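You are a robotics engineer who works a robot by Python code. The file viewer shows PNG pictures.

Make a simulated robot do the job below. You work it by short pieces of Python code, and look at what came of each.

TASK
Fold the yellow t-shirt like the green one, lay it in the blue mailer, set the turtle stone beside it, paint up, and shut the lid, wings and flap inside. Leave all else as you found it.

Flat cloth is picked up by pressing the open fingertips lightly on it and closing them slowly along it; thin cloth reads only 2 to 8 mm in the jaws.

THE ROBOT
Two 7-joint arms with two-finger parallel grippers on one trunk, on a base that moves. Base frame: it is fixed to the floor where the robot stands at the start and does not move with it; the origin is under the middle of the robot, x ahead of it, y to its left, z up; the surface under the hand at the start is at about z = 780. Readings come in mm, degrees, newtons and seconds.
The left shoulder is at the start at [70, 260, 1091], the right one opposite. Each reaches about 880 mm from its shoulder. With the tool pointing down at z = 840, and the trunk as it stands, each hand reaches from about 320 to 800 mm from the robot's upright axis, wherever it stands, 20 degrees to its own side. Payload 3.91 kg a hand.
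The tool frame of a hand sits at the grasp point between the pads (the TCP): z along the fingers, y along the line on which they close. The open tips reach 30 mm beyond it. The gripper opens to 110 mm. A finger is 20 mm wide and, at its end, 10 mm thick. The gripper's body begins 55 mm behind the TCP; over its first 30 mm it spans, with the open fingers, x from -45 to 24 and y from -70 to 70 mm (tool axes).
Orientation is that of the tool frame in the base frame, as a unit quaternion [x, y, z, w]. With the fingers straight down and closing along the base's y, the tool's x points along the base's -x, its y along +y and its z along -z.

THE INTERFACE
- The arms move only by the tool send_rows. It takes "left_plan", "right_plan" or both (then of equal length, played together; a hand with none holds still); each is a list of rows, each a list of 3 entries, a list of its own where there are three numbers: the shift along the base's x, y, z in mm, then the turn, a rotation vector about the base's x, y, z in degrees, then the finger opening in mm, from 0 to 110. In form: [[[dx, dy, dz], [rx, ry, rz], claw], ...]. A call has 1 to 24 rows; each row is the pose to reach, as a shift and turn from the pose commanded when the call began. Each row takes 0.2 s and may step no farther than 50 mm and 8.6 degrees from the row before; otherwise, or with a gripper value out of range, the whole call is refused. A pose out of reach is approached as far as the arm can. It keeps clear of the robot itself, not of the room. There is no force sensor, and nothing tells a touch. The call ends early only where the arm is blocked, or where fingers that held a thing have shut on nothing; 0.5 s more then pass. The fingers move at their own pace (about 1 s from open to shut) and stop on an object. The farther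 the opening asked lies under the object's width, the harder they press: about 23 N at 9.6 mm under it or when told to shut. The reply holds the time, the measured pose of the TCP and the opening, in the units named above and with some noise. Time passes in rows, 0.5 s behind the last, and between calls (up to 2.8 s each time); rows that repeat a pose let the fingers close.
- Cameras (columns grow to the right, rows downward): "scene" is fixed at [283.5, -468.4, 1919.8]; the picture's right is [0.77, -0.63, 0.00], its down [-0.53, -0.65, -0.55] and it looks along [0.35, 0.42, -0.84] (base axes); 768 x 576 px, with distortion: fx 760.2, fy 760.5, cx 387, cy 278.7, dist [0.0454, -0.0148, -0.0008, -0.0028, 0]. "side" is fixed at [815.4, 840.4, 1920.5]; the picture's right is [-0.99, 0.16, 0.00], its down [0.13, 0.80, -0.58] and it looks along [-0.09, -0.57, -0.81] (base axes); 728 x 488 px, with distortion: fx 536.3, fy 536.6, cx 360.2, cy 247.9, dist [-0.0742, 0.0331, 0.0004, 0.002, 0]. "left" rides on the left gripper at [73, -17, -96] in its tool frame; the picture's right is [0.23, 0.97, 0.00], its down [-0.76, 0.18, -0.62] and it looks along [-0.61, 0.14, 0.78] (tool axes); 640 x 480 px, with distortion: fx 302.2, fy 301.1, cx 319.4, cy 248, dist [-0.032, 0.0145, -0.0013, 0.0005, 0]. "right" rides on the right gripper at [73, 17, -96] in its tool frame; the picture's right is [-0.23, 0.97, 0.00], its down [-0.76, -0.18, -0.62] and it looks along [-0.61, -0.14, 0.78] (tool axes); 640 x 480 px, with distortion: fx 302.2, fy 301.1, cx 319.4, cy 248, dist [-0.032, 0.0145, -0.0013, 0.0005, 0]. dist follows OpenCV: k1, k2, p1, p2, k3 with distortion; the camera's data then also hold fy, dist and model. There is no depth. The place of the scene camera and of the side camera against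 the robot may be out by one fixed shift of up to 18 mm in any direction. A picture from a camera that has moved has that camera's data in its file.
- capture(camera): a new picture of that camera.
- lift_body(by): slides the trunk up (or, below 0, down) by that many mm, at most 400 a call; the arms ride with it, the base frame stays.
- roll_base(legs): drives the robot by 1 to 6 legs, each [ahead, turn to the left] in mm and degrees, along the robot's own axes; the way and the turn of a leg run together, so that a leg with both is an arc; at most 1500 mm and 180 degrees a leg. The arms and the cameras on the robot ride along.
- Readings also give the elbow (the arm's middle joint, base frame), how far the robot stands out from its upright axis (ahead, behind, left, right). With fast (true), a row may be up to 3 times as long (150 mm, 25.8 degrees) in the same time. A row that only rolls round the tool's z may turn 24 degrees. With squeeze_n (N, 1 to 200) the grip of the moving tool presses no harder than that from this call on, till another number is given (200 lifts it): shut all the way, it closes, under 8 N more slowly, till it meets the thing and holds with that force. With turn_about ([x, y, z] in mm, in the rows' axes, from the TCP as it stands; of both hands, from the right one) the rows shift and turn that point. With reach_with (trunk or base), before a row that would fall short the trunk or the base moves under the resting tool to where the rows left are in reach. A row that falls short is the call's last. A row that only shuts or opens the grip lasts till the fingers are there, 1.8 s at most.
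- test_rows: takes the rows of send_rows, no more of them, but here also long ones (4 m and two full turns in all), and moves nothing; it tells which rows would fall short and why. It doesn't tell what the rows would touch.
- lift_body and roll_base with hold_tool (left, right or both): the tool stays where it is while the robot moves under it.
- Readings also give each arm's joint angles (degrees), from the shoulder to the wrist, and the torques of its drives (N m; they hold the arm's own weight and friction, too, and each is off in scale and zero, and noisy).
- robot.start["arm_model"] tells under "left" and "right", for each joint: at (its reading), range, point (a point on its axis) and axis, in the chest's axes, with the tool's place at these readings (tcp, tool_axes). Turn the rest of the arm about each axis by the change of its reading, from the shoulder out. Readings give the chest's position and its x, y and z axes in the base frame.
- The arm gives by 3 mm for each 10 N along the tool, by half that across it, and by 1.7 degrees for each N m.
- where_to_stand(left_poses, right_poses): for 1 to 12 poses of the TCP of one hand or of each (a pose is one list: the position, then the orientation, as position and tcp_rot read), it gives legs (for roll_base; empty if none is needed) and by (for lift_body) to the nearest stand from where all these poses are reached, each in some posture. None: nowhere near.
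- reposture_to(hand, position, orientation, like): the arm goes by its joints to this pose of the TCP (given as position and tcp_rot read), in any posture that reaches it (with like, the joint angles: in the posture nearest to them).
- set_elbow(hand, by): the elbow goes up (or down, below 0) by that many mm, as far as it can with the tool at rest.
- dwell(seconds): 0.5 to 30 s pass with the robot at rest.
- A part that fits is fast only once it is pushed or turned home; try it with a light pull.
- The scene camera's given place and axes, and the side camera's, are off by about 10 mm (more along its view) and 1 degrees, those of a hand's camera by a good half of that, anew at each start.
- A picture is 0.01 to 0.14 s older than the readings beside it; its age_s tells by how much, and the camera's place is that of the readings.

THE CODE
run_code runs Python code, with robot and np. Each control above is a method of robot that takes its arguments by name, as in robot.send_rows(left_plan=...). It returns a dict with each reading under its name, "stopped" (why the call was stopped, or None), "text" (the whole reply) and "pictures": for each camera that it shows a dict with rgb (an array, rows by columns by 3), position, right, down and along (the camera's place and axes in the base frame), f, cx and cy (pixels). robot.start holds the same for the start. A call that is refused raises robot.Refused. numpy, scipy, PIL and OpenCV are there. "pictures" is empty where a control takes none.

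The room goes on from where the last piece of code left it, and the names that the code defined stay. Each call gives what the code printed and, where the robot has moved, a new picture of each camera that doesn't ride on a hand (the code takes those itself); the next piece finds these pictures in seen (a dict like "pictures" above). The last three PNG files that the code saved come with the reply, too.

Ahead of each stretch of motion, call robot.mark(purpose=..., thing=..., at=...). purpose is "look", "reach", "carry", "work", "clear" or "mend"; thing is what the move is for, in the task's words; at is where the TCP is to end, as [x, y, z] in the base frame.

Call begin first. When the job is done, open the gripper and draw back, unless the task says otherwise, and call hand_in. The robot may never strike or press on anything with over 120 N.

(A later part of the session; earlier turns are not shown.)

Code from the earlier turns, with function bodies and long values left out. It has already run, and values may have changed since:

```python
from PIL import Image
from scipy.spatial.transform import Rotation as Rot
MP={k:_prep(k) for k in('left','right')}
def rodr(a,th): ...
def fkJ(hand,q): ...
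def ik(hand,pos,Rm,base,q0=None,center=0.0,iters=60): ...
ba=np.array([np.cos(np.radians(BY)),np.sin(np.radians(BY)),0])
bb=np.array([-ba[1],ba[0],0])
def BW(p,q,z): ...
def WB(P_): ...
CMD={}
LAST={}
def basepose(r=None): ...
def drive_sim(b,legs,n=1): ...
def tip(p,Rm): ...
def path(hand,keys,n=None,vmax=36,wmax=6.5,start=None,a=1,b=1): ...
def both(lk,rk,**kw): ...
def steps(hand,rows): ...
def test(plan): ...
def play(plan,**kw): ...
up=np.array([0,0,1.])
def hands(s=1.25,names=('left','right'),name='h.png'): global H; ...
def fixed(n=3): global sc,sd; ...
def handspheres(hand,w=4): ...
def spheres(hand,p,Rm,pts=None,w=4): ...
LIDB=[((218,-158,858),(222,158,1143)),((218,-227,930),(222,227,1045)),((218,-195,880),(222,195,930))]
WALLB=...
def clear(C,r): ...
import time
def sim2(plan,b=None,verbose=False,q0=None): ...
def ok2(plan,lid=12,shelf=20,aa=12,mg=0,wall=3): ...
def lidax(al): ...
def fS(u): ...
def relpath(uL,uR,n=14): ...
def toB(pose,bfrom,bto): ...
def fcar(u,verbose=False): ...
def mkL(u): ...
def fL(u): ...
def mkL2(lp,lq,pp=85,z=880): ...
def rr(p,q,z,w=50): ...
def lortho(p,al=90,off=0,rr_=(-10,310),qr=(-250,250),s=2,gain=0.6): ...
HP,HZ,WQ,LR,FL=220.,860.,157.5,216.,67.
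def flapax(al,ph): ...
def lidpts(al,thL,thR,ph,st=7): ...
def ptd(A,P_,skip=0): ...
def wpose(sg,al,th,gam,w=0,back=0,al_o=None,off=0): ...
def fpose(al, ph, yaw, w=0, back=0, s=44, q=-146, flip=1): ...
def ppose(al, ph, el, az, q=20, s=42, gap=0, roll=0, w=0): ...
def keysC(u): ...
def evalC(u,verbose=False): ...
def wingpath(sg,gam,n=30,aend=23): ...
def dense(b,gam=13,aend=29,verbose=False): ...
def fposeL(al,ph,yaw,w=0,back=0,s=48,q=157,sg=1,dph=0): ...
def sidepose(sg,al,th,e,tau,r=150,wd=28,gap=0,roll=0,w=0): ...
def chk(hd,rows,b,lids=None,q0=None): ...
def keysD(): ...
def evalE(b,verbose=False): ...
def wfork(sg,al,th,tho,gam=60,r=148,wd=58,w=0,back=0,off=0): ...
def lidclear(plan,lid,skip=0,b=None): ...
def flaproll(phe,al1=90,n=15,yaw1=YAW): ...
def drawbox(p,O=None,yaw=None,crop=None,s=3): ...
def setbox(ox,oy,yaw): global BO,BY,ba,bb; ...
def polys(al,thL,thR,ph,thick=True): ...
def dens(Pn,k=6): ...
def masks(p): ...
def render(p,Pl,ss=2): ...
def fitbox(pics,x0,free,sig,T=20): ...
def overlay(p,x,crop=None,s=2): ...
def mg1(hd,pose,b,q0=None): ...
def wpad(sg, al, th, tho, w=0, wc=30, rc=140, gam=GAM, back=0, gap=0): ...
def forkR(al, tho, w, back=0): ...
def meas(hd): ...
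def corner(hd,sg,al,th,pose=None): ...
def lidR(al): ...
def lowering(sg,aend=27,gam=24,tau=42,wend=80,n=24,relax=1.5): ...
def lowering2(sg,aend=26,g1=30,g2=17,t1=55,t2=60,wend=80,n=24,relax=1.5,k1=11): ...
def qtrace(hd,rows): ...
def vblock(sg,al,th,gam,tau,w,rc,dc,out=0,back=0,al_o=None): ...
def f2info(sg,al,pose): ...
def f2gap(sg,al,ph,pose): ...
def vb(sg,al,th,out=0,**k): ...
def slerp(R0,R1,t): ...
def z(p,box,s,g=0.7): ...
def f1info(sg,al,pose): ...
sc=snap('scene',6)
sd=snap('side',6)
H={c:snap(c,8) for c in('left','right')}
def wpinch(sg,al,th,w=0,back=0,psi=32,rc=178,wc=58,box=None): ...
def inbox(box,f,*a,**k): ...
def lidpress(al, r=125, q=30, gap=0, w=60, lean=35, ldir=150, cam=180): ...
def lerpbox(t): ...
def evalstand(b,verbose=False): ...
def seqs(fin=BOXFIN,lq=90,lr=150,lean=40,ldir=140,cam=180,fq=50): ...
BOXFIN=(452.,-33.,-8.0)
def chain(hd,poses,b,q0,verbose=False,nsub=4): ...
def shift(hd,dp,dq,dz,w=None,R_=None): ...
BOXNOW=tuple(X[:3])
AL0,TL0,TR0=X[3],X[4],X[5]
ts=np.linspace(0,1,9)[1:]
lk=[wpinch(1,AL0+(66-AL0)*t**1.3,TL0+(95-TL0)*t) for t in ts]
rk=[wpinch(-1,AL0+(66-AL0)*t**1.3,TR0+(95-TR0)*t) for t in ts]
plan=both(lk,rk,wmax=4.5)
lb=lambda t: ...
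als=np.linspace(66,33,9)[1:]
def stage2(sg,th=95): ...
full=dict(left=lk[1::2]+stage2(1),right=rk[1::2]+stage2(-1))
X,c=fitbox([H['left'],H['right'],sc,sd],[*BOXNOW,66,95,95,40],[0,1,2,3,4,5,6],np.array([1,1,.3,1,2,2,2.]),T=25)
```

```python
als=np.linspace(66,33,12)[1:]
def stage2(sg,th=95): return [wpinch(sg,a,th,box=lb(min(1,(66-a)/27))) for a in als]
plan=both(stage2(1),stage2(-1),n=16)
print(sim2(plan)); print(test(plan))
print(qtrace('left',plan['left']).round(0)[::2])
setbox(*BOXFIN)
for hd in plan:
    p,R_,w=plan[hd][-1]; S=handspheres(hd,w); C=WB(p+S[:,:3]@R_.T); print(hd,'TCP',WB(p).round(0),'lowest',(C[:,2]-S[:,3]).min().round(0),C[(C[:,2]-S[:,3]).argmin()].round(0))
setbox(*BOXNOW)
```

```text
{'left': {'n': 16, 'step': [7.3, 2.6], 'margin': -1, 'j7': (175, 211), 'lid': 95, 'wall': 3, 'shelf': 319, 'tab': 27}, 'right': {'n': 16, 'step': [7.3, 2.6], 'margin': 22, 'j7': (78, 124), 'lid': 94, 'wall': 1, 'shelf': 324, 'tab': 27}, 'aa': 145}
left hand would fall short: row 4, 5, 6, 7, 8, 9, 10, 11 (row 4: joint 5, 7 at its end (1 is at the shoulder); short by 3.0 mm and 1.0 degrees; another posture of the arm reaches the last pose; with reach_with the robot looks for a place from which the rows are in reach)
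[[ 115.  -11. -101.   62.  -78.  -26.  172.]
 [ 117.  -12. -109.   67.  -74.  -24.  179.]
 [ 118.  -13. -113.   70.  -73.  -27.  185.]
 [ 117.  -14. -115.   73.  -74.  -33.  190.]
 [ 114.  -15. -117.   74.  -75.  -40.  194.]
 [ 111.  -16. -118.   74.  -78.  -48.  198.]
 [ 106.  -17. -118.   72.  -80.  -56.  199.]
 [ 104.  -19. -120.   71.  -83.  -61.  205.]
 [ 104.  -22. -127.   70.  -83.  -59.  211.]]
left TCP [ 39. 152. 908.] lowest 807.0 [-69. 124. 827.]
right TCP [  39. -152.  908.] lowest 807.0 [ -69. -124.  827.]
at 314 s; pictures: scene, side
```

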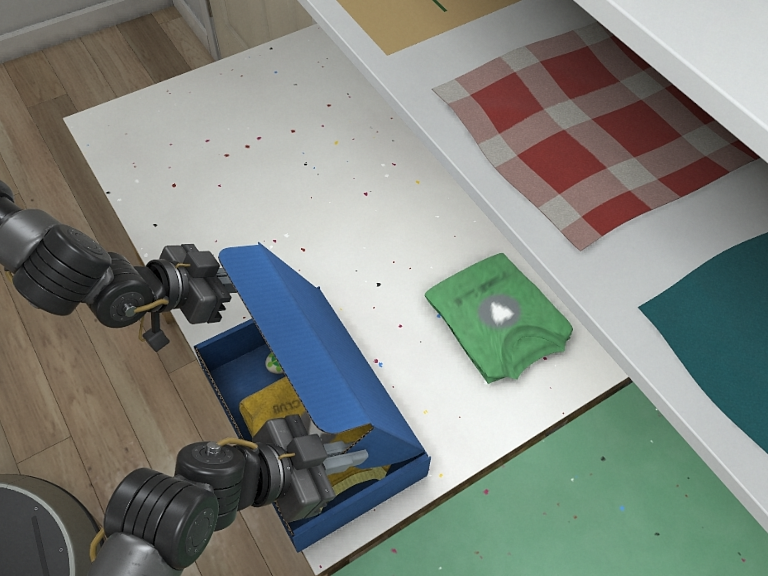

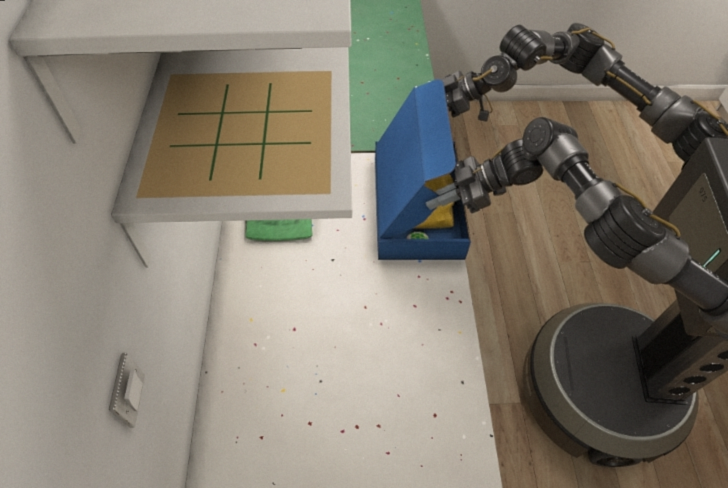

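```python
def manifold(hd,pose,b,q0,n=40,step=4.):
    q,e,_=ik(hd,pose[0],pose[1],b,q0,center=0,iters=60); out=[]
    if e>1.5: return np.zeros((0,7))
    for sgn in(1,-1):
        qq=q.copy(); prev=None; L=[]
        for i in range(n):
            J=fkJ(hd,qq)[3]; v=np.linalg.svd(J)[2][-1]
            if prev is None: v=v*sgn*np.sign(v[2])
            elif v@prev<0: v=-v
            prev=v; q2,e,_=ik(hd,pose[0],pose[1],b,qq+step*v,iters=8)
            if e>1.0 or np.linalg.norm(q2-qq)<0.5: break
            qq=q2; L.append(qq)
        out=(L[::-1]+[q]) if sgn==1 else out+L
    return np.array(out)
RG=MP['left'][5].copy(); 
def mgs(Q): return np.minimum(np.minimum(Q[:,:6]-RG[:6,0],RG[:6,1]-Q[:,:6]).min(1),177-abs(Q[:,6]))
b=basepose(); qn=np.array(LAST['left_joint angles'])
for dz in(0,60,-60):
  for t in(0,1):
    bb_=np.array(b,float); bb_[3]+=dz; q=qn.copy(); o=[]
    for a in(66,60,54,48,42,37,33):
        M_=manifold('left',wpinch(1,a,95,box=lb(t*min(1,(66-a)/27))),bb_,q)
        if len(M_)==0: o.append(None); continue
        m=mgs(M_); q=M_[m.argmax()]; o.append((int(m.max()),q.round(0).astype(int).tolist()))
    print('dz',dz,'slide',t); [print('   ',x) for x in o]
```

```text
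dz 0 slide 0
    (4, [115, -11, -101, 62, -78, -26, 172])
    (-2, [111, -10, -98, 70, -83, -38, 179])
    (-14, [113, -12, -106, 77, -83, -41, 191])
    (-27, [115, -16, -116, 81, -83, -43, 204])
    (-40, [116, -22, -127, 84, -83, -43, 218])
    None
    None
dz 0 slide 1
    (4, [115, -11, -101, 62, -78, -26, 172])
    (1, [109, -10, -96, 66, -82, -40, 175])
    (-3, [107, -10, -98, 70, -83, -49, 181])
    (-9, [105, -11, -103, 72, -83, -55, 187])
    (-14, [103, -13, -107, 72, -83, -61, 192])
    (-23, [103, -17, -116, 71, -83, -62, 201])
    None
dz 60 slide 0
    (4, [106, -10, -96, 64, -80, -38, 172])
    (-3, [103, -9, -98, 71, -83, -46, 181])
    (-16, [105, -12, -108, 76, -83, -48, 193])
    (-30, [108, -17, -119, 80, -83, -48, 207])
    None
    None
    None
dz 60 slide 1
    (4, [106, -10, -96, 64, -80, -38, 172])
    (1, [101, -9, -94, 68, -82, -49, 176])
    (0, [97, -9, -94, 70, -83, -60, 178])
    (24, [75, 1, -79, 84, -14, -91, 99])
    (24, [79, 1, -94, 83, -3, -90, 102])
    (22, [82, 0, -105, 81, 3, -90, 107])
    (20, [84, -2, -112, 80, 0, -92, 117])
dz -60 slide 0
    (7, [122, -13, -104, 57, -77, -17, 169])
    (1, [118, -10, -98, 66, -83, -32, 175])
    (-9, [118, -11, -104, 74, -83, -36, 187])
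    (-21, [120, -14, -112, 81, -83, -39, 199])
    (-34, [122, -19, -122, 85, -83, -40, 211])
    None
    None
dz -60 slide 1
    (7, [122, -13, -104, 57, -77, -17, 169])
    (3, [117, -11, -98, 63, -81, -31, 173])
    (0, [113, -10, -97, 68, -83, -42, 177])
    (-7, [112, -11, -101, 71, -83, -48, 184])
    (-13, [110, -13, -106, 72, -83, -54, 190])
    (-21, [111, -16, -115, 73, -83, -56, 199])
    (-32, [112, -21, -125, 74, -83, -54, 210])
at 314 s; pictures: none, as the robot has not moved
```

```python
RG7=RG.copy(); RG7[6]=[-178,178]
def ik2(hd,pose,b,q0,center=4,iters=30):
    old=MP[hd][5].copy(); MP[hd][5][6]=[-178,178]
    try: return ik(hd,pose[0],pose[1],b,q0,center=center,iters=iters)
    finally: MP[hd][5][:]=old
def m7(q): return min(np.minimum(q-RG7[:,0],RG7[:,1]-q).min(),q[3]-15)
def evalmove(legs,dz,th=95,fin=None,verbose=False,slide=27,aend=33):
    fin=fin or BOXFIN; lb_=lambda t: tuple(np.array(BOXNOW)*(1-t)+np.array(fin)*t)
    b=np.array(basepose(),float); out={}
    for hd,sg in(('left',1),('right',-1)):
        q=np.array(LAST[hd+'_joint angles']); ms=[]; P0=tuple(CMD[hd])
        seq=[(P0,b+[0,0,0,dz*t]) for t in(.5,1)] if dz else []
        b1=b+[0,0,0,dz]
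        if legs: seq+=[(P0,np.array(x)) for x in drive_sim(b1,legs,3)]; b1=seq[-1][1]
        seq+=[(wpinch(sg,a,th,box=lb_(min(1,(66-a)/slide))),b1) for a in np.linspace(66,aend,9)[1:]]
        for P_,bq in seq:
            q,e,_=ik2(hd,P_,bq,q); ms.append(int(m7(q)) if e<1 else -int(e))
            if verbose: print(hd,q.round(0),round(e,1))
        out[hd]=ms
    return out
for legs in([],[(-50,0)],[(-90,0)],[(0,8)],[(0,-10)],[(0,-20)],[(-50,-12)],[(-90,-12)],[(60,0)]):
    for dz in(-100,0,100,200):
        o=evalmove(legs,dz); print(legs,dz,o['left'],min(o['right']))
```

```text
[] -100 [5, 6, 6, 3, 1, -2, -6, -7, -8, -9] 15
[] 0 [1, 1, -4, -6, -5, 13, 20, 20] 26
[] 100 [3, 3, 2, 3, 4, 17, 19, 19, 18, 17] 26
[] 200 [3, 10, 16, 18, 19, 19, 18, 16, 14, 12] 32
[(-50, 0)] -100 [5, 6, 7, 4, 1, 6, 9, 11, 12, 14, 16, 18, 19] 15
[(-50, 0)] 0 [8, 10, 9, 11, 12, 14, 16, 17, 18, 19, 18] 22
[(-50, 0)] 100 [3, 3, 9, 12, 12, 14, 16, 17, 18, 18, 18, 16, 15] 26
[(-50, 0)] 200 [3, 10, 15, 15, 14, 16, 17, 17, 17, 16, 14, 12, 10] 32
[(-90, 0)] -100 [5, 6, 5, -3, 4, 7, 10, 12, 14, 16, 18, 18, 19] 15
[(-90, 0)] 0 [10, 7, 2, 7, 10, 13, 14, 16, 16, 16, 16] 24
[(-90, 0)] 100 [3, 3, 12, 11, 8, 11, 13, 14, 15, 15, 15, 14, 12] 26
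[(-90, 0)] 200 [3, 10, 14, 13, 9, 12, 13, 13, 13, 12, 9, 6, 0] 32
[(0, 8)] -100 [5, 6, 4, 1, -8, 1, 2, 4, 6, 8, 10, 11, 12] 14
[(0, 8)] 0 [7, 5, 1, 3, 4, 5, 7, 9, 10, 11, 10] 18
[(0, 8)] 100 [3, 3, 8, 7, 4, 6, 7, 9, 10, 11, 10, 9, 7] 26
[(0, 8)] 200 [3, 10, 12, 10, 7, 9, 10, 10, 10, 8, 7, 4, 2] 32
[(0, -10)] -100 [5, 6, 5, 3, 1, -8, -18, -27, -34, -39, -41, -42, -42] 15
[(0, -10)] 0 [1, -7, -17, -25, -33, -37, -40, -39, -35, 11, 10] 22
[(0, -10)] 100 [3, 3, 1, -11, -21, -26, -28, -28, -25, 16, 17, 16, 14] 26
[(0, -10)] 200 [3, 10, 8, 1, -7, -7, -5, 17, 24, 24, 23, 21, 19] 32
[(0, -20)] -100 [5, 6, 4, -6, -22, -33, -43, -53, -60, -65, -68, -68, 1] 15
[(0, -20)] 0 [-7, -26, -43, -52, -59, -64, -66, -65, 2, 3, 3] 24
[(0, -20)] 100 [3, 3, -11, -31, -48, -53, -55, -54, 5, 7, 8, 7, 5] 26
[(0, -20)] 200 [3, 10, 2, -17, -35, -35, -32, 13, 14, 14, 14, 12, 10] 32
[(-50, -12)] -100 [5, 6, 6, 6, 6, 5, 1, 1, -6, -10, -12, -13, -13] 15
[(-50, -12)] 0 [4, 3, 2, 1, -4, -8, -10, -10, -6, 18, 21] 24
[(-50, -12)] 100 [3, 3, 3, 3, 2, 1, 1, 1, 12, 27, 27, 25, 23] 26
[(-50, -12)] 200 [3, 10, 12, 12, 11, 19, 29, 34, 33, 32, 30, 28, 21] 28
[(-90, -12)] -100 [5, 6, 7, 8, 9, 9, 9, 9, 8, 9, 12, 19, 29] 1
[(-90, -12)] 0 [7, 8, 10, 9, 9, 9, 11, 18, 29, 32, 30] 13
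[(-90, -12)] 100 [3, 3, 8, 10, 12, 13, 16, 23, 32, 32, 31, 30, 29] 23
[(-90, -12)] 200 [3, 10, 16, 21, 25, 30, 31, 31, 31, 30, 28, 25, 22] -4
[(60, 0)] -100 [5, 6, 5, 1, -5, -16, -26, -35, -43, -48, -51, -52, 5] 15
[(60, 0)] 0 [1, -12, -25, -34, -42, -47, -49, -48, -44, 7, 7] 17
[(60, 0)] 100 [3, 3, -2, -17, -31, -35, -38, -37, -33, 12, 13, 13, 11] 26
[(60, 0)] 200 [3, 10, 6, -2, -16, -16, -13, 20, 21, 20, 18, 16, 14] 32
at 314 s; pictures: none, as the robot has not moved
```

```python
def pathfor(sg,fin,th,a1,aend=33,n1=5,n2=8):
    lb_=lambda t: tuple(np.array(BOXNOW)*(1-t)+np.array(fin)*t)
    return [wpinch(sg,66+(a1-66)*t**2,95+(th-95)*t,box=lb_(t)) for t in np.linspace(0,1,n1+1)[1:]]+[wpinch(sg,a,th,box=fin) for a in np.linspace(a1,aend,n2+1)[1:]]
def run7(hd,poses,b,q,verbose=False,nsub=1):
    ms=[]; prev=None; q=np.array(q,float)
    for P_ in poses:
        sub=[P_] if (prev is None or nsub==1) else [(prev[0]*(1-t)+P_[0]*t,slerp(prev[1],P_[1],t),P_[2]) for t in np.linspace(0,1,nsub+1)[1:]]
        m=1e9
        for S_ in sub: q,e,pts=ik2(hd,S_,b,q); m=min(m,m7(q) if e<1 else -e)
        ms.append(int(m)); prev=P_
        if verbose: print(hd,q.round(0),int(m),pts[3].round(0))
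    return ms,q
b=np.array(basepose(),float)
for fin in((452,-33,-8),(465,-36,-7.5),(470,-30,-7.5),(470,-45,-7.4),(465,-30,-5),(475,-35,-7.5)):
    for th in(95,93):
        ms,q=run7('left',pathfor(1,fin,th,60),b,LAST['left_joint angles']); mr,qr=run7('right',pathfor(-1,fin,th,60),b,LAST['right_joint angles'])
        setbox(*fin); k=dict(lean=50,ldir=135,cam=150,r=135)
        m2,q2=run7('left',[wpinch(1,33,th,30),wpinch(1,33,th,30,40),lidpress(33,q=280,gap=-40,**{**k,'lean':68,'ldir':150}),lidpress(33,q=210,gap=35,**k),lidpress(33,q=90,**k),lidpress(18,q=90,**k),lidpress(0,q=90,**k)],b,q,nsub=4)
        ctr=BW(110,0,0)[:2]-[578.5,-65.5]; setbox(*BOXNOW)
        print(fin,th,ms,min(mr),m2,ctr.round(0))
```

```text
(452, -33, -8) 95 [7, 7, 8, 8, 9, 7, 5, 3, 7, 19, 20, 21, 21] 22 [21, 14, 25, 27, 21, 22, 25] [-18.  17.]
(452, -33, -8) 93 [7, 8, 8, 9, 9, 8, 6, 4, 6, 19, 21, 21, 21] 22 [22, 14, 26, 28, 21, 22, 25] [-18.  17.]
(465, -36, -7.5) 95 [7, 8, 9, 9, 11, 9, 8, 10, 17, 19, 20, 20, 20] 22 [21, 16, 27, 28, 19, 20, 23] [-4. 15.]
(465, -36, -7.5) 93 [7, 8, 9, 10, 11, 10, 9, 10, 16, 20, 21, 21, 21] 22 [21, 16, 28, 28, 19, 20, 23] [-4. 15.]
(470, -30, -7.5) 95 [7, 8, 9, 10, 11, 10, 9, 11, 18, 20, 21, 21, 21] 22 [21, 16, 28, 29, 20, 21, 24] [ 1. 21.]
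(470, -30, -7.5) 93 [7, 8, 9, 10, 12, 11, 10, 11, 17, 21, 22, 22, 22] 22 [22, 17, 29, 29, 20, 21, 24] [ 1. 21.]
(470, -45, -7.4) 95 [7, 8, 9, 9, 9, 11, 12, 15, 16, 18, 19, 19, 19] 22 [19, 17, 28, 28, 16, 18, 21] [1. 6.]
(470, -45, -7.4) 93 [7, 8, 10, 10, 10, 12, 13, 15, 17, 19, 20, 20, 19] 23 [20, 18, 29, 28, 16, 18, 21] [1. 6.]
(465, -30, -5) 95 [6, 7, 7, 7, 7, 5, 3, 1, 4, 18, 19, 20, 20] 23 [20, 12, 23, 23, 21, 22, 25] [-4. 26.]
(465, -30, -5) 93 [6, 7, 7, 8, 8, 6, 4, 2, 2, 15, 20, 21, 20] 23 [20, 12, 23, 24, 21, 22, 25] [-4. 26.]
(475, -35, -7.5) 95 [7, 8, 9, 10, 11, 12, 12, 15, 18, 19, 20, 21, 20] 22 [21, 17, 29, 29, 18, 19, 23] [ 6. 16.]
(475, -35, -7.5) 93 [7, 9, 10, 11, 12, 13, 13, 15, 19, 20, 21, 21, 21] 23 [21, 18, 30, 29, 18, 19, 23] [ 6. 16.]
at 314 s; pictures: none, as the robot has not moved
```

```python
BOXFIN=(471.,-44.,-7.5); setbox(*BOXNOW)
plan=both(pathfor(1,BOXFIN,94,61),pathfor(-1,BOXFIN,94,61),n=22)
t=test(plan); print(t); print(run7('left',plan['left'],b,LAST['left_joint angles'])[0], steps('left',plan['left']))
if 'every row' in t:
    robot.mark(purpose='work',thing='lid and wings of the blue mailer',at=plan['left'][-1][0].round(0).tolist())
    r=play(plan)
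    fixed(); hands()
    X,c=fitbox([H['left'],H['right'],sc,sd],[*BOXFIN,33,94,94,40],[0,1,2,3,6],np.array([1.5,1.5,.4,1,2.]),T=20); print(X.round(1),c)
    Image.fromarray(np.hstack([overlay(H['left'],X,(0,0,640,380),1.25),overlay(H['right'],X,(0,0,640,380),1.25)])).save('h.png')
```

```text
every row is in reach
[6, 7, 8, 9, 10, 9, 10, 11, 13, 14, 15, 16, 18, 19, 20, 20, 21, 21, 21, 21, 21, 20] (np.float64(9.897952013358548), np.float64(2.165327188050689))
t 319.3 stopped None base [-152.4  314.6  -14.1 1018.2]
left [529.8 102.3 908.9] dev [-0.1 -0.7  0.5] [ 0.1 -0.3 -0.2] w 2.4 q [  91.   -8. -100.   72.  -59.  -85.  162.] elb [319.0, 381.0, 1019.0] tq [22.04, 0.46, 7.38, 0.08, 0.39, -0.21, -0.15]
right [ 489.4 -201.7  908.9] dev [-0.4 -0.4  0.5] [-0.1 -0.3  0.1] w 2.4 q [ 74.  53. -88.  95.  17. -36.  81.] elb [20.0, -288.0, 949.0] tq [25.02, 3.52, 12.31, 2.75, 2.4, 0.36, 0.16]
[475.2 -42.5  -8.4  30.3  94.   94.   28.9] -4787.752
at 319 s; pictures: scene, side, h.png
```

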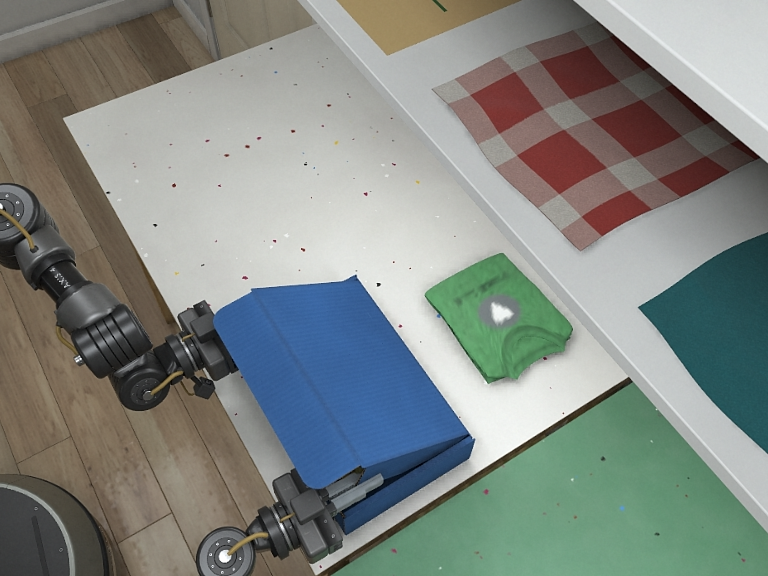

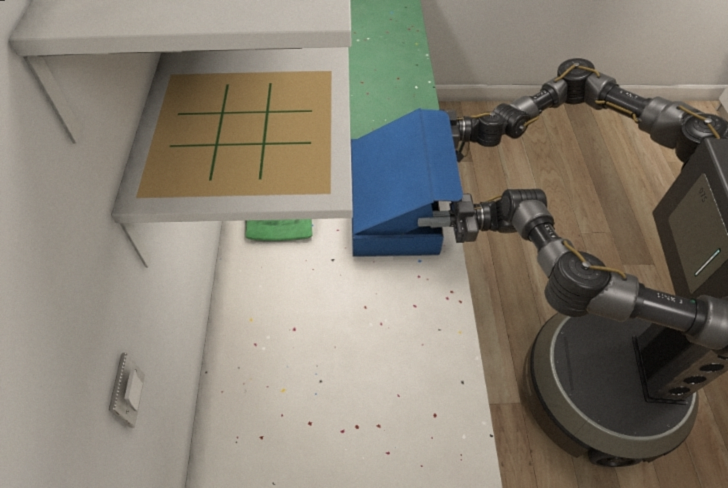

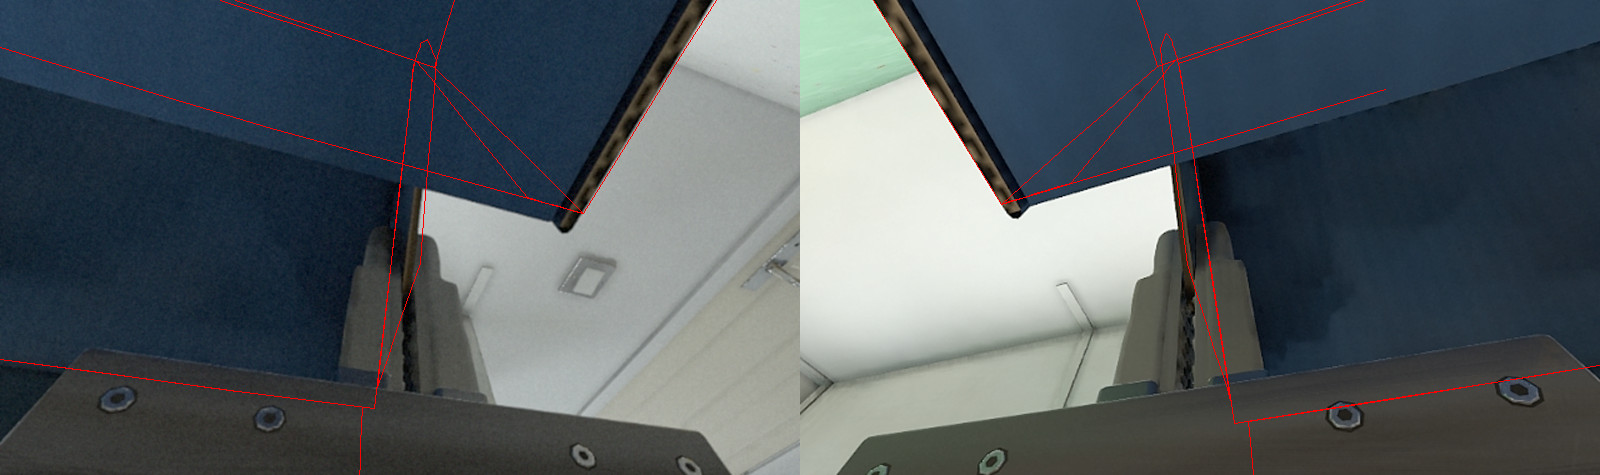

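```python
X=np.array([*BOXFIN,33,94,94,40.]); setbox(*X[:3])
Image.fromarray(np.hstack([overlay(H['left'],X,(0,0,640,380),1.25),overlay(H['right'],X,(0,0,640,380),1.25)])).save('h.png')
a=overlay(sc,X,(190,260,500,560),2.4); b_=overlay(sd,X,(320,90,500,270),4)
Image.fromarray(np.hstack([a[:720],b_[:720]])).save('ov.png')
X2,c=fitbox([sc],X,[0,1,2,3,6],np.array([1.5,1.5,.4,1,2.]),T=10); print(X2.round(1),c); setbox(*X[:3])
```

```text
[471.3 -43.8  -7.5  31.5  94.   94.   34.2] -524.1548
at 319 s; pictures: h.png, ov.png
```

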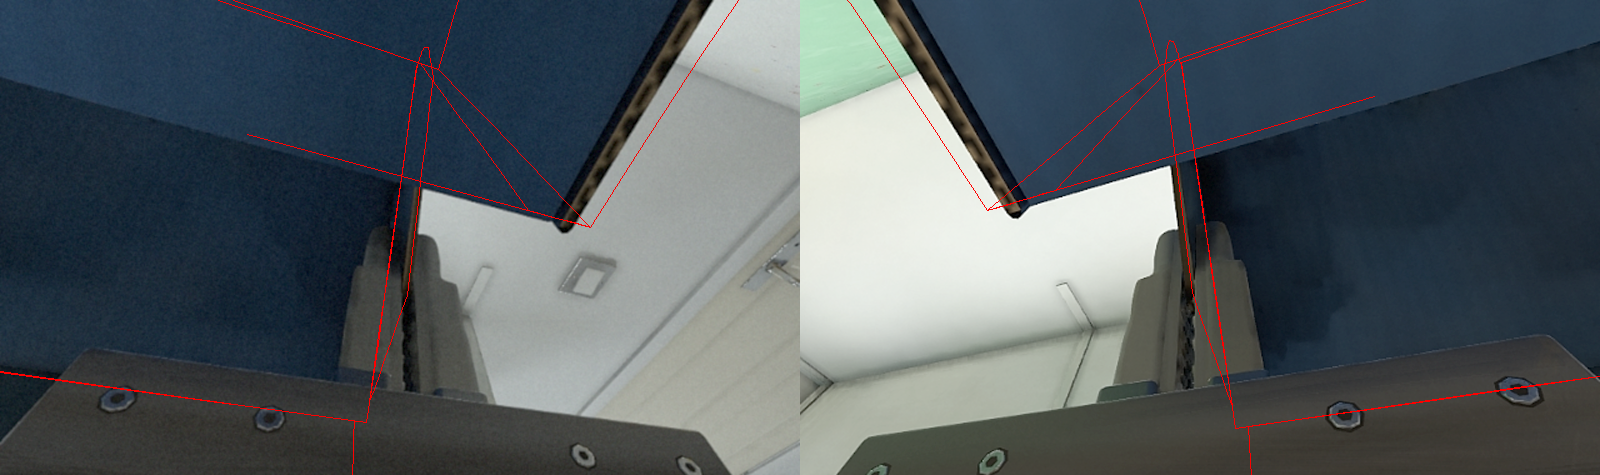

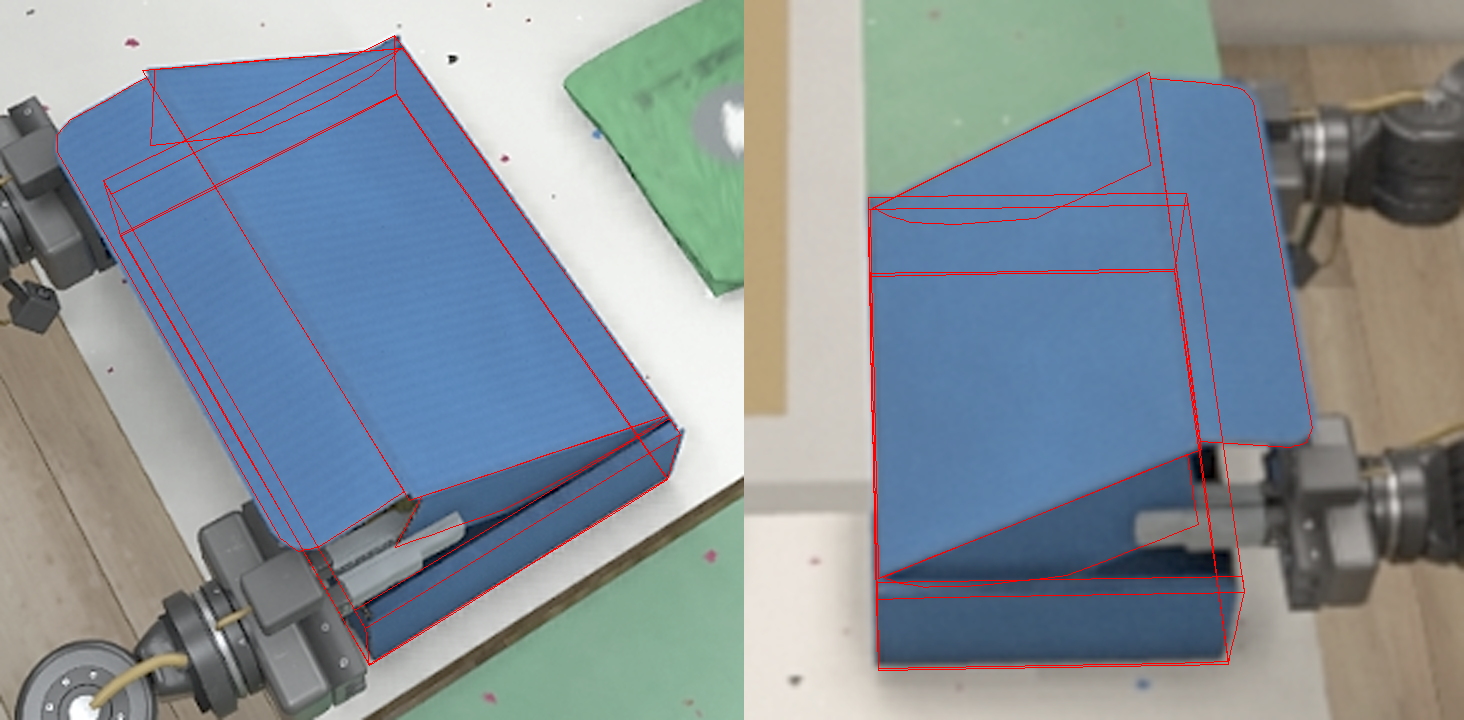

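```python
print(WALLB,LIDB); LR=212; FL=70; setbox(*BOXFIN)
b=np.array(basepose(),float)
def lclr(hd,pose,q,lid,skip=4):
    pts=fkJ(hd,q)[2]@rodr([0,0,1],np.radians(b[2])).T+np.array([b[0],b[1],b[3]]); A=spheres(hd,pose[0],pose[1],pts,pose[2])
    return min(ptd(A,v,skip) for v in lidpts(*lid).values()),clear(*A)
_,qb=run7('left',[wpinch(1,33,94,24),wpinch(1,33,94,24,55)],b,LAST['left_joint angles'],nsub=4,verbose=True)
res=[]
for lean,ldir in((20,135),(25,120),(30,110),(35,100),(40,100),(35,120),(45,90),(30,135),(45,105)):
  for cam in(120,150,180,210):
    k=dict(lean=lean,ldir=ldir,cam=cam,r=125,w=0)
    ps=[wpinch(1,33,94,24,55),lidpress(33,q=250,gap=10,**{**k,'r':170}),lidpress(33,q=100,**k),lidpress(22,q=100,**k),lidpress(0,q=100,**k)]
    ms,q=run7('left',ps[:3],b,qb,nsub=6); c=lclr('left',ps[2],q,(33,90,90,37)); m2,q2=run7('left',ps[2:],b,q,nsub=3)
    res.append((min(min(ms[1:]+m2),c[0]),lean,ldir,cam,ms[1:]+m2[1:],int(c[0]),int(c[1][2]),q.round(0)))
res.sort(key=lambda t:-t[0])
for x in res[:12]: print(x)
```

```text
[((0, -171, 780), (4, 171, 858)), ((218, -171, 780), (222, 171, 858)), ((0, -171, 780), (221, -159, 858)), ((0, 159, 780), (221, 171, 858))] [((218, -158, 858), (222, 158, 1143)), ((218, -227, 930), (222, 227, 1045)), ((218, -195, 880), (222, 195, 930))]
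left [ 89.  -6. -98.  74. -50. -87. 151.] 17 [ 324.  393. 1009.]
left [  82.   -2.  -91.   87.  -37. -100.  132.] 14 [330. 416. 969.]
(-12, 45, 105, 150, [6, -12, -9, 5], 18, 196, array([  99.,  -14., -141.,    7.,   -0.,   64.,  168.]))
(-13, 45, 105, 120, [17, -13, -9, 6], 18, 194, array([  99.,  -15., -141.,    6.,   -0.,   64.,  138.]))
(-14, 35, 120, 210, [1, -14, -9, 0], 14, 189, array([ 97., -20.,  22.,   4.,  -0., -70.,  55.]))
(-14, 45, 105, 180, [-7, -14, -10, 1], 19, 193, array([ 95., -17.,  39.,   3.,  -0., -69.,  18.]))
(-14, 45, 105, 210, [1, -14, -10, 1], 17, 194, array([ 95., -17.,  39.,   3.,  -0., -69.,  48.]))
(-18, 35, 120, 120, [7, -18, -13, 2], 19, 189, array([ 107.,  -16., -146.,   20.,  -11.,   56.,  134.]))
(-18, 30, 135, 150, [1, -18, -14, -1], 20, 193, array([ 90., -22.,   5.,  20., -16., -78.,  13.]))
(-18, 30, 135, 180, [2, -18, -14, -1], 20, 193, array([ 90., -22.,   5.,  20., -16., -78.,  43.]))
(-19, 35, 120, 150, [-4, -19, -17, 1], 20, 191, array([ 90., -22.,  20.,  18.,   0., -77.,  -6.]))
(-19, 35, 120, 180, [1, -19, -18, 0], 20, 189, array([ 91., -22.,  20.,  18.,   0., -78.,  24.]))
(-19, 30, 135, 210, [4, -19, -15, -1], 10, 192, array([ 90., -22.,   5.,  20., -15., -78.,  73.]))
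(-28, 30, 135, 120, [5, -28, -18, -7], 17, 192, array([ 112.,  -18., -146.,   27.,  -22.,   50.,  128.]))
at 319 s; pictures: none, as the robot has not moved
```

```python
def sidepress(al,r,q,el,az,roll,gap=0,w=0):
    # closed tips on the lid's top; wrist lies at elevation el, azimuth az (box frame, 90=left, 180=front); roll 0 = camera down
    r_,d_=lidax(al); e_,a_=np.radians([el,az]); hz=np.cos(a_)*ba+np.sin(a_)*bb; zz=-(np.cos(e_)*hz+np.sin(e_)*up); x=np.sin(e_)*hz-np.cos(e_)*up
    Rm=rodr(zz,np.radians(roll))@np.c_[x,np.cross(zz,x),zz]
    c=np.array([(x_,y_,0) for x_ in(-8.5,8.5) for y_ in(-8.5-w/2,8.5+w/2)])@Rm.T; dd=c@d_; c0=c[dd>dd.max()-1.5].mean(0)
    C_=BW(HP,q,HZ)+r*r_-(1.5+gap)*d_-c0-(dd.max()-c0@d_)*d_; return (tip(C_,Rm),Rm,float(w))
res=[]; t0=time.time()
for r_c in(130,165):
  for el in(25,35,45):
    for az in(100,115,130):
      for roll in(-60,-30,0,30):
        k=dict(el=el,az=az,roll=roll)
        ps=[wpinch(1,33,94,24,55),sidepress(33,195,235,gap=5,**k),sidepress(33,r_c,115,**k),sidepress(22,r_c,115,**k),sidepress(0,r_c,115,**k)]
        ms,q=run7('left',ps[:3],b,qb,nsub=4); c=lclr('left',ps[2],q,(33,90,90,37)); m2,q2=run7('left',ps[2:],b,q,nsub=2); c2=lclr('left',ps[4],q2,(0,90,90,90))
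        A=spheres('left',*ps[4][:2],None,0); tb=(A[0][:,2]-A[1]).min()-780
        res.append((min(min(ms[1:]+m2),c[0]*2,c2[0]*2,tb),r_c,el,az,roll,ms[1:]+m2[1:],int(c[0]),int(c2[0]),int(tb),q.round(0).astype(int).tolist()))
res.sort(key=lambda t:-t[0]); print(time.time()-t0)
for x in res[:10]: print(x)
print()
for x in [x for x in res if x[1]==130][:6]: print(x)
```

```text
4.622534275054932
(np.float64(22.271072550332015), 165, 35, 115, 0, [33, 28, 29, 32], 11, 21, 77, [101, 5, -91, 50, -41, 17, 89])
(np.float64(20.389887500153755), 165, 25, 100, 0, [26, 28, 30, 33], 10, 15, 50, [100, 6, -107, 44, -13, 40, 94])
(np.float64(19.341755177768206), 165, 25, 100, -30, [35, 25, 30, 33], 9, 16, 71, [97, 5, -89, 41, -35, 36, 105])
(19, 165, 45, 130, 30, [23, 19, 21, 24], 9, 27, 84, [106, -3, -93, 44, -54, 9, 71])
(np.float64(18.79419271868018), 165, 35, 115, 30, [28, 28, 29, 32], 9, 22, 82, [107, 5, -107, 55, -28, 21, 73])
(17, 165, 45, 115, 30, [32, 18, 20, 24], 14, 27, 84, [109, -5, -109, 36, -42, 33, 66])
(15, 165, 35, 100, 0, [34, 15, 21, 28], 15, 21, 77, [103, -2, -109, 31, -29, 48, 87])
(15, 165, 35, 115, -30, [15, 19, 28, 30], 10, 22, 84, [95, 3, -69, 45, -56, 5, 103])
(np.float64(14.693684700354687), 165, 35, 130, 0, [23, 26, 29, 31], 7, 22, 77, [96, 6, -75, 59, -51, -10, 94])
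(14, 165, 35, 100, 30, [14, 22, 24, 28], 13, 22, 82, [105, 0, -116, 38, -18, 47, 68])

(11, 130, 35, 115, -30, [15, 11, 20, 26], 10, 22, 84, [97, -3, -76, 27, -53, 16, 97])
(np.float64(10.696236658525194), 130, 35, 115, 0, [33, 19, 24, 27], 5, 21, 77, [100, -1, -96, 35, -39, 25, 85])
(np.float64(10.445545482383949), 130, 25, 115, -60, [12, 18, 26, 28], 5, 14, 64, [85, 2, -49, 40, -53, -3, 113])
(10, 130, 25, 100, 30, [10, 12, 18, 24], 8, 16, 55, [97, -1, -114, 28, -5, 50, 70])
(np.float64(9.295218223306868), 130, 25, 115, 0, [32, 30, 31, 33], 4, 15, 50, [98, 8, -101, 51, -20, 19, 95])
(np.float64(7.583148087438488), 130, 25, 115, -30, [33, 29, 30, 32], 3, 16, 71, [90, 7, -75, 48, -39, 11, 104])
at 319 s; pictures: none, as the robot has not moved
```

```python
KL=dict(el=35,az=110,roll=0); LPR,LPQ=148,115
P0=tuple(CMD['left']); Pb=wpinch(1,33,94,24,50); Pc=sidepress(33,LPR,LPQ,gap=0,**KL); Pa=sidepress(33,LPR+4,LPQ+18,gap=22,**KL)
Pm=(BW(5,212,935),slerp(Pb[1],Pc[1],.3),16); Pn=(BW(52,205,985),slerp(Pb[1],Pc[1],.72),4)
rows=[(P0[0],P0[1],24.)]; rows+=path('left',[Pb,Pm,Pn,Pa,Pc],start=rows[0],vmax=24,wmax=6.5)
plan=dict(left=rows); print(len(rows),np.degrees(Rot.from_matrix(Pc[1]@Pb[1].T).magnitude()),WB(Pc[0]).round(0))
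print([min(v[0] for v in lidclear({'left':[row]},(33,88,94,37))['left'].values()) for row in rows])
print(run7('left',rows,b,LAST['left_joint angles'])[0]); print(sim2(plan)); print(test(plan))
```

```text
22 79.73167512385993 [ 98. 136. 966.]
[0, 0, 0, 8, 13, 15, 10, 17, 26, 26, 25, 23, 21, 20, 19, 15, 15, 20, 23, 22, 13, 3]
[17, 18, 19, 16, 16, 20, 26, 33, 39, 40, 41, 44, 46, 46, 45, 43, 38, 33, 23, 15, 17, 20]
{'left': {'n': 22, 'step': [20.8, 6.0], 'margin': 15, 'j7': (89, 158), 'lid': 58, 'wall': 32, 'shelf': 210, 'tab': 26}, 'aa': 157}
every row is in reach
at 319 s; pictures: scene, side
```

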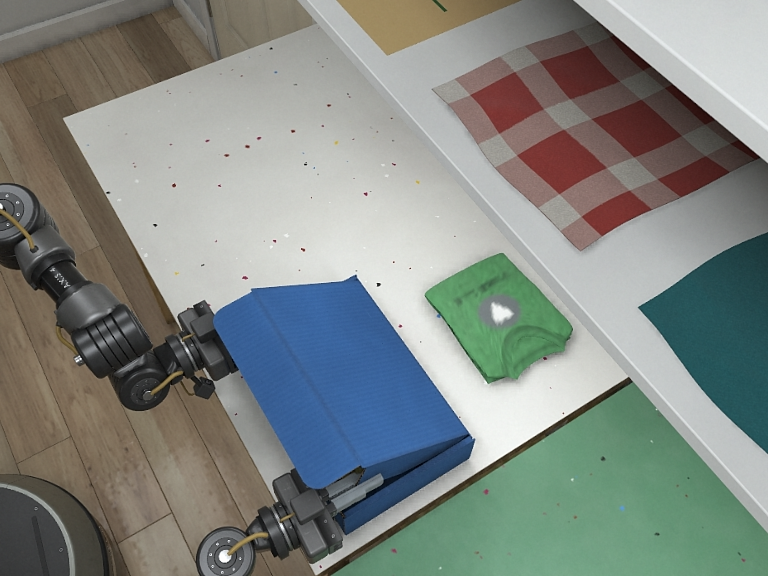

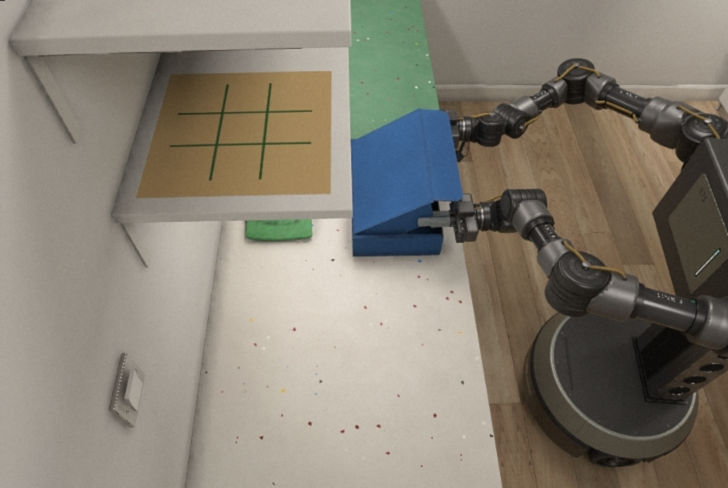

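```python
KL=dict(el=35,az=110,roll=0,w=22); LPR,LPQ=155,115
Pb=wpinch(1,33,94,22,50); Pc=sidepress(33,LPR,LPQ,gap=0,**KL); Pa=sidepress(33,LPR+6,LPQ+20,gap=20,**KL)
Pm=(BW(5,215,935),slerp(Pb[1],Pc[1],.3),22); Pn=(BW(52,210,987),slerp(Pb[1],Pc[1],.72),22)
rows=[(P0[0],P0[1],22.)]; rows+=path('left',[Pb,Pm,Pn,Pa,Pc],start=rows[0],n=21)
plan=dict(left=rows)
cl=[min(v[0] for v in lidclear({'left':[row]},(33,88,94,37))['left'].values()) for row in rows]; print(cl)
ms=run7('left',rows,b,LAST['left_joint angles'])[0]; print(ms)
if ok2(plan,lid=-99) and min(cl[4:-2])>=7:
    robot.mark(purpose='reach',thing='lid of the blue mailer',at=Pc[0].round(0).tolist())
    r=play(plan)
    fixed(); hands()
    X=np.array([*BOXFIN,33,90,94,37.])
    Image.fromarray(np.hstack([overlay(H['left'],X,(0,0,640,380),1.25),overlay(H['right'],X,(0,0,640,380),1.25)])).save('h.png')
```

```text
[0, -1, 3, 12, 15, 11, 14, 23, 27, 26, 24, 22, 20, 18, 17, 15, 13, 16, 20, 22, 15, 2]
[17, 18, 17, 15, 19, 23, 29, 36, 39, 40, 41, 44, 47, 47, 46, 44, 40, 36, 30, 17, 15, 17]
{'left': {'n': 22, 'step': [20.8, 5.6], 'margin': 15, 'j7': (89, 158), 'lid': 57, 'wall': 32, 'shelf': 206, 'tab': 26}, 'aa': 158}
t 324.7 stopped None base [-152.4  315.   -14.  1019. ]
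left [591.1  82.2 971.2] dev [0.3 0.6 1.4] [-0.4  0.1  0.2] w 21.9 q [ 106.    1. -114.   42.  -20.   35.  102.] elb [332.0, 442.0, 1108.0] tq [26.06, -0.51, 6.0, -1.45, 1.21, 0.21, -0.26]
right [ 489.1 -201.5  908.6] dev [-0.7 -0.2  0.2] [-0.2 -0.2  0.1] w 2.4 q [ 74.  53. -88.  95.  17. -36.  80.] elb [19.0, -288.0, 949.0] tq [23.92, 1.66, 12.1, 2.02, 2.25, 0.5, 0.08]
at 325 s; pictures: scene, side, h.png
```

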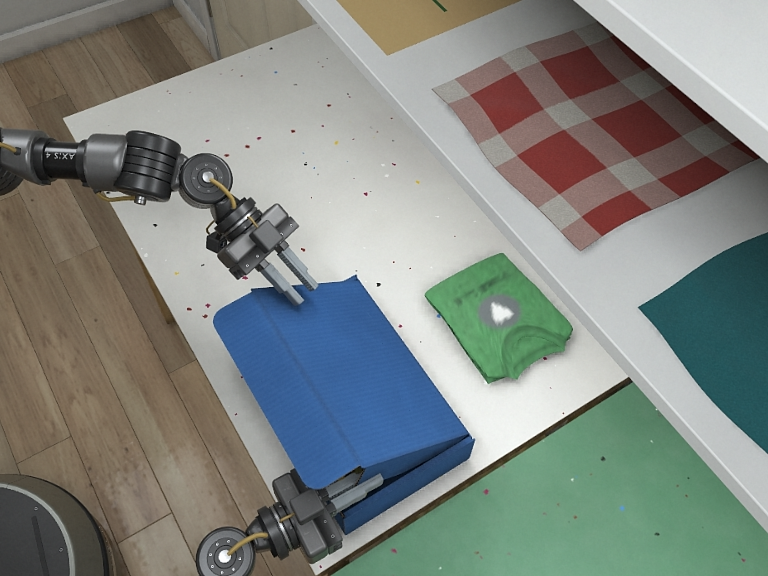

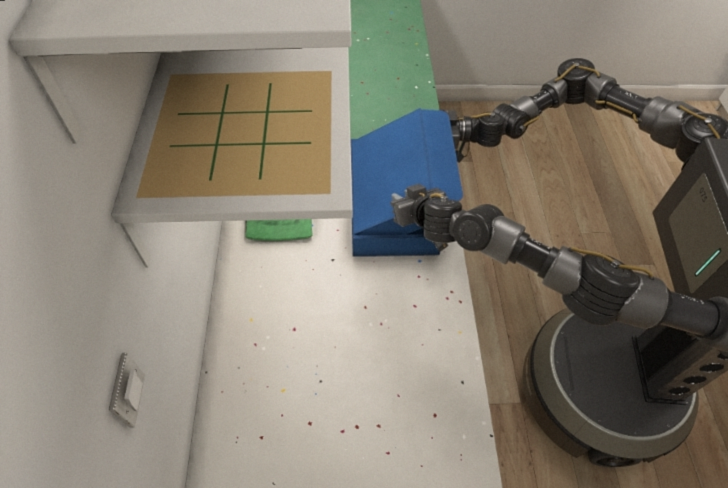

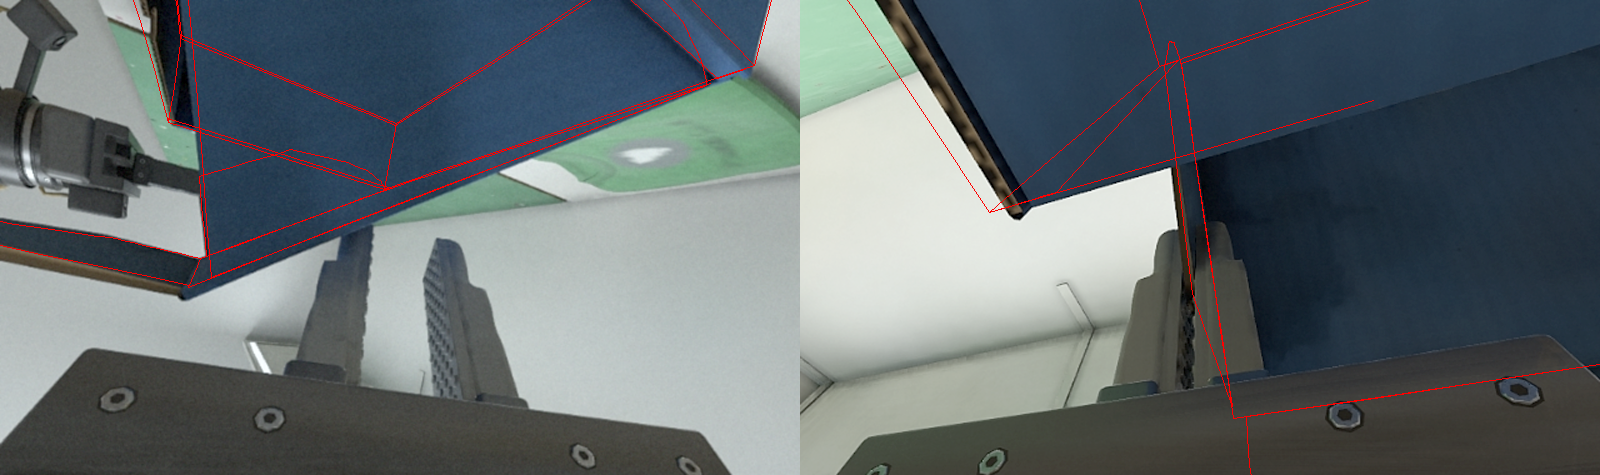

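```python
def fpush(al,ph,s=52,q=55,el=9,az=0,gap=0,w=22):
    r_,d_=lidax(al); f_,n_=flapax(al,ph); e_,a_=np.radians([el,180+az]); hz=np.cos(a_)*ba+np.sin(a_)*bb; zz=-(np.cos(e_)*hz+np.sin(e_)*up); x=np.sin(e_)*hz-np.cos(e_)*up
    Rm=np.c_[x,np.cross(zz,x),zz]
    c=np.array([(9,y_,0) for y_ in(-8-w/2,8+w/2)])@Rm.T; dd=c@n_; c0=c[dd<dd.min()+1].mean(0)
    C_=BW(HP,q,HZ)+LR*r_+s*f_+(2+gap)*n_-c0+(c0@n_-dd.min())*n_; return (tip(C_,Rm),Rm,float(w))
WALLB=[((2,-171,780),(6,171,859))]+list(WALLB[1:])
b=np.array(basepose(),float)
for az in(-15,0,10):
  for el in(9,18):
    k=dict(el=el,az=az); Pf=fpush(22,37,gap=14,**k)
    ps=[wpinch(-1,33,94,22),wpinch(-1,33,94,22,65),(BW(-88,-130,916),slerp(CMD['right'][1],Pf[1],.2),22),(BW(-88,-40,945),slerp(CMD['right'][1],Pf[1],.7),22),Pf,fpush(22,60,**k),fpush(22,85,**k),fpush(22,106,**k),fpush(16,104,s=46,**k)]
    ms,q=run7('right',ps,b,LAST['right_joint angles'],nsub=4); print(az,el,ms,q.round(0),WB(Pf[0]).round(0),WB(ps[-2][0]).round(0),WB(ps[-1][0]).round(0))
```

```text
-15 9 [48, 34, 19, 9, 1, 2, 8, 13, 16] [ 34.  -5. -33. 108.  65. -51. -35.] [-63.  44. 955.] [-16.  44. 901.] [-20.  44. 886.]
-15 18 [48, 34, 19, 15, 13, 14, 18, 22, 25] [ 61.  26. -57. 110. -31. -89.  94.] [-61.  43. 959.] [-14.  43. 906.] [-17.  43. 890.]
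0 9 [48, 34, 20, 14, 15, 21, 24, 28, 31] [  83.   35. -104.  112.   22.  -70.   79.] [-59.  55. 955.] [-12.  55. 901.] [-16.  55. 886.]
0 18 [48, 34, 20, 14, 6, 7, 21, 30, 33] [ 82.  34. -83. 111. -40. -67. 121.] [-57.  55. 959.] [-10.  55. 906.] [-13.  55. 890.]
10 9 [48, 34, 20, 15, 15, 20, 23, 27, 30] [ 68.  38. -82. 113.  10. -57.  71.] [-62.  69. 955.] [-15.  69. 901.] [-18.  69. 886.]
10 18 [48, 34, 20, 15, 16, 22, 25, 29, 32] [ 77.  37. -79. 112. -27. -57. 103.] [-60.  69. 959.] [-13.  69. 906.] [-16.  69. 890.]
at 325 s; pictures: none, as the robot has not moved
```

```python
KR=dict(el=10,az=7,q=55,s=52); AT=22.3
Pf=fpush(AT,37,gap=13,**KR); P0=tuple(CMD['right'])
rr=[(P0[0],P0[1],22.)]; rr+=path('right',[wpinch(-1,33,94,22,65),(BW(-84,-128,918),slerp(P0[1],Pf[1],.2),22),(BW(-86,-40,950),slerp(P0[1],Pf[1],.7),22),Pf],start=rr[0],n=19)
i0=9; als=[33]*i0+list(33+(AT-33)*(0.5-0.5*np.cos(np.pi*np.arange(1,10)/9)))+[AT]*(len(rr)-i0-9)
ll=[sidepress(a,LPR,LPQ,gap=0,**KL) for a in als]
plan=dict(left=ll,right=rr)
cl=[min(v[0] for v in lidclear({'right':[row]},(a+.7,88,88,37))['right'].values()) for row,a in zip(rr,als)]; print(cl)
print(run7('right',rr,b,LAST['right_joint angles'])[0])
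if ok2(plan,lid=-99,wall=1) and min(cl[4:])>=6:
    robot.mark(purpose='reach',thing='flap of the blue mailer',at=Pf[0].round(0).tolist())
    r=play(plan)
    fixed(); hands()
    X,c=fitbox([sc],[*BOXFIN,AT,90,90,37],[0,1,2,3,6],np.array([1.5,1.5,.4,1,2.]),T=8); print(X.round(1),c)
    X=np.array([*BOXFIN,AT,90,90,37.]); setbox(*BOXFIN)
    Image.fromarray(np.hstack([overlay(H['left'],X,(0,0,640,380),1.25),overlay(H['right'],X,(0,0,640,380),1.25)])).save('h.png')
```

```text
[0, 0, 1, 4, 17, 34, 51, 54, 55, 48, 38, 27, 19, 13, 11, 12, 14, 15, 14, 13]
[48, 46, 43, 40, 36, 32, 27, 23, 20, 18, 17, 16, 15, 15, 15, 16, 17, 18, 19, 20]
{'left': {'n': 20, 'step': [5.0, 0.0], 'margin': 22, 'j7': (86, 100), 'lid': 62, 'wall': 70, 'shelf': 224, 'tab': 136}, 'right': {'n': 20, 'step': [24.4, 1.6], 'margin': 15, 'j7': (71, 118), 'lid': 147, 'wall': 32, 'shelf': 415, 'tab': 26}, 'aa': 80}
t 329.3 stopped None base [-152.3  315.1  -14.1 1018.4]
left [576.9  82.9 944.3] dev [-0.4 -0.5 -0.1] [-0.4  0.2  0.1] w 22.6 q [ 105.    4. -116.   50.  -17.   30.  105.] elb [337.0, 460.0, 1104.0] tq [26.4, 1.08, 5.81, -3.33, 1.02, -0.18, -0.35]
right [420.2  34.3 956.7] dev [-0.2  0.6  0.9] [ 0.1 -0.2 -0.3] w 22.4 q [ 93.  38. -90. 124. -36. -69. 124.] elb [109.0, -233.0, 1033.0] tq [24.01, -0.25, 11.19, -0.48, 1.43, -0.4, 0.14]
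[471.4 -43.8  -7.5  18.9  90.   90.   24.9] -681.0493
at 329 s; pictures: scene, side, h.png
```

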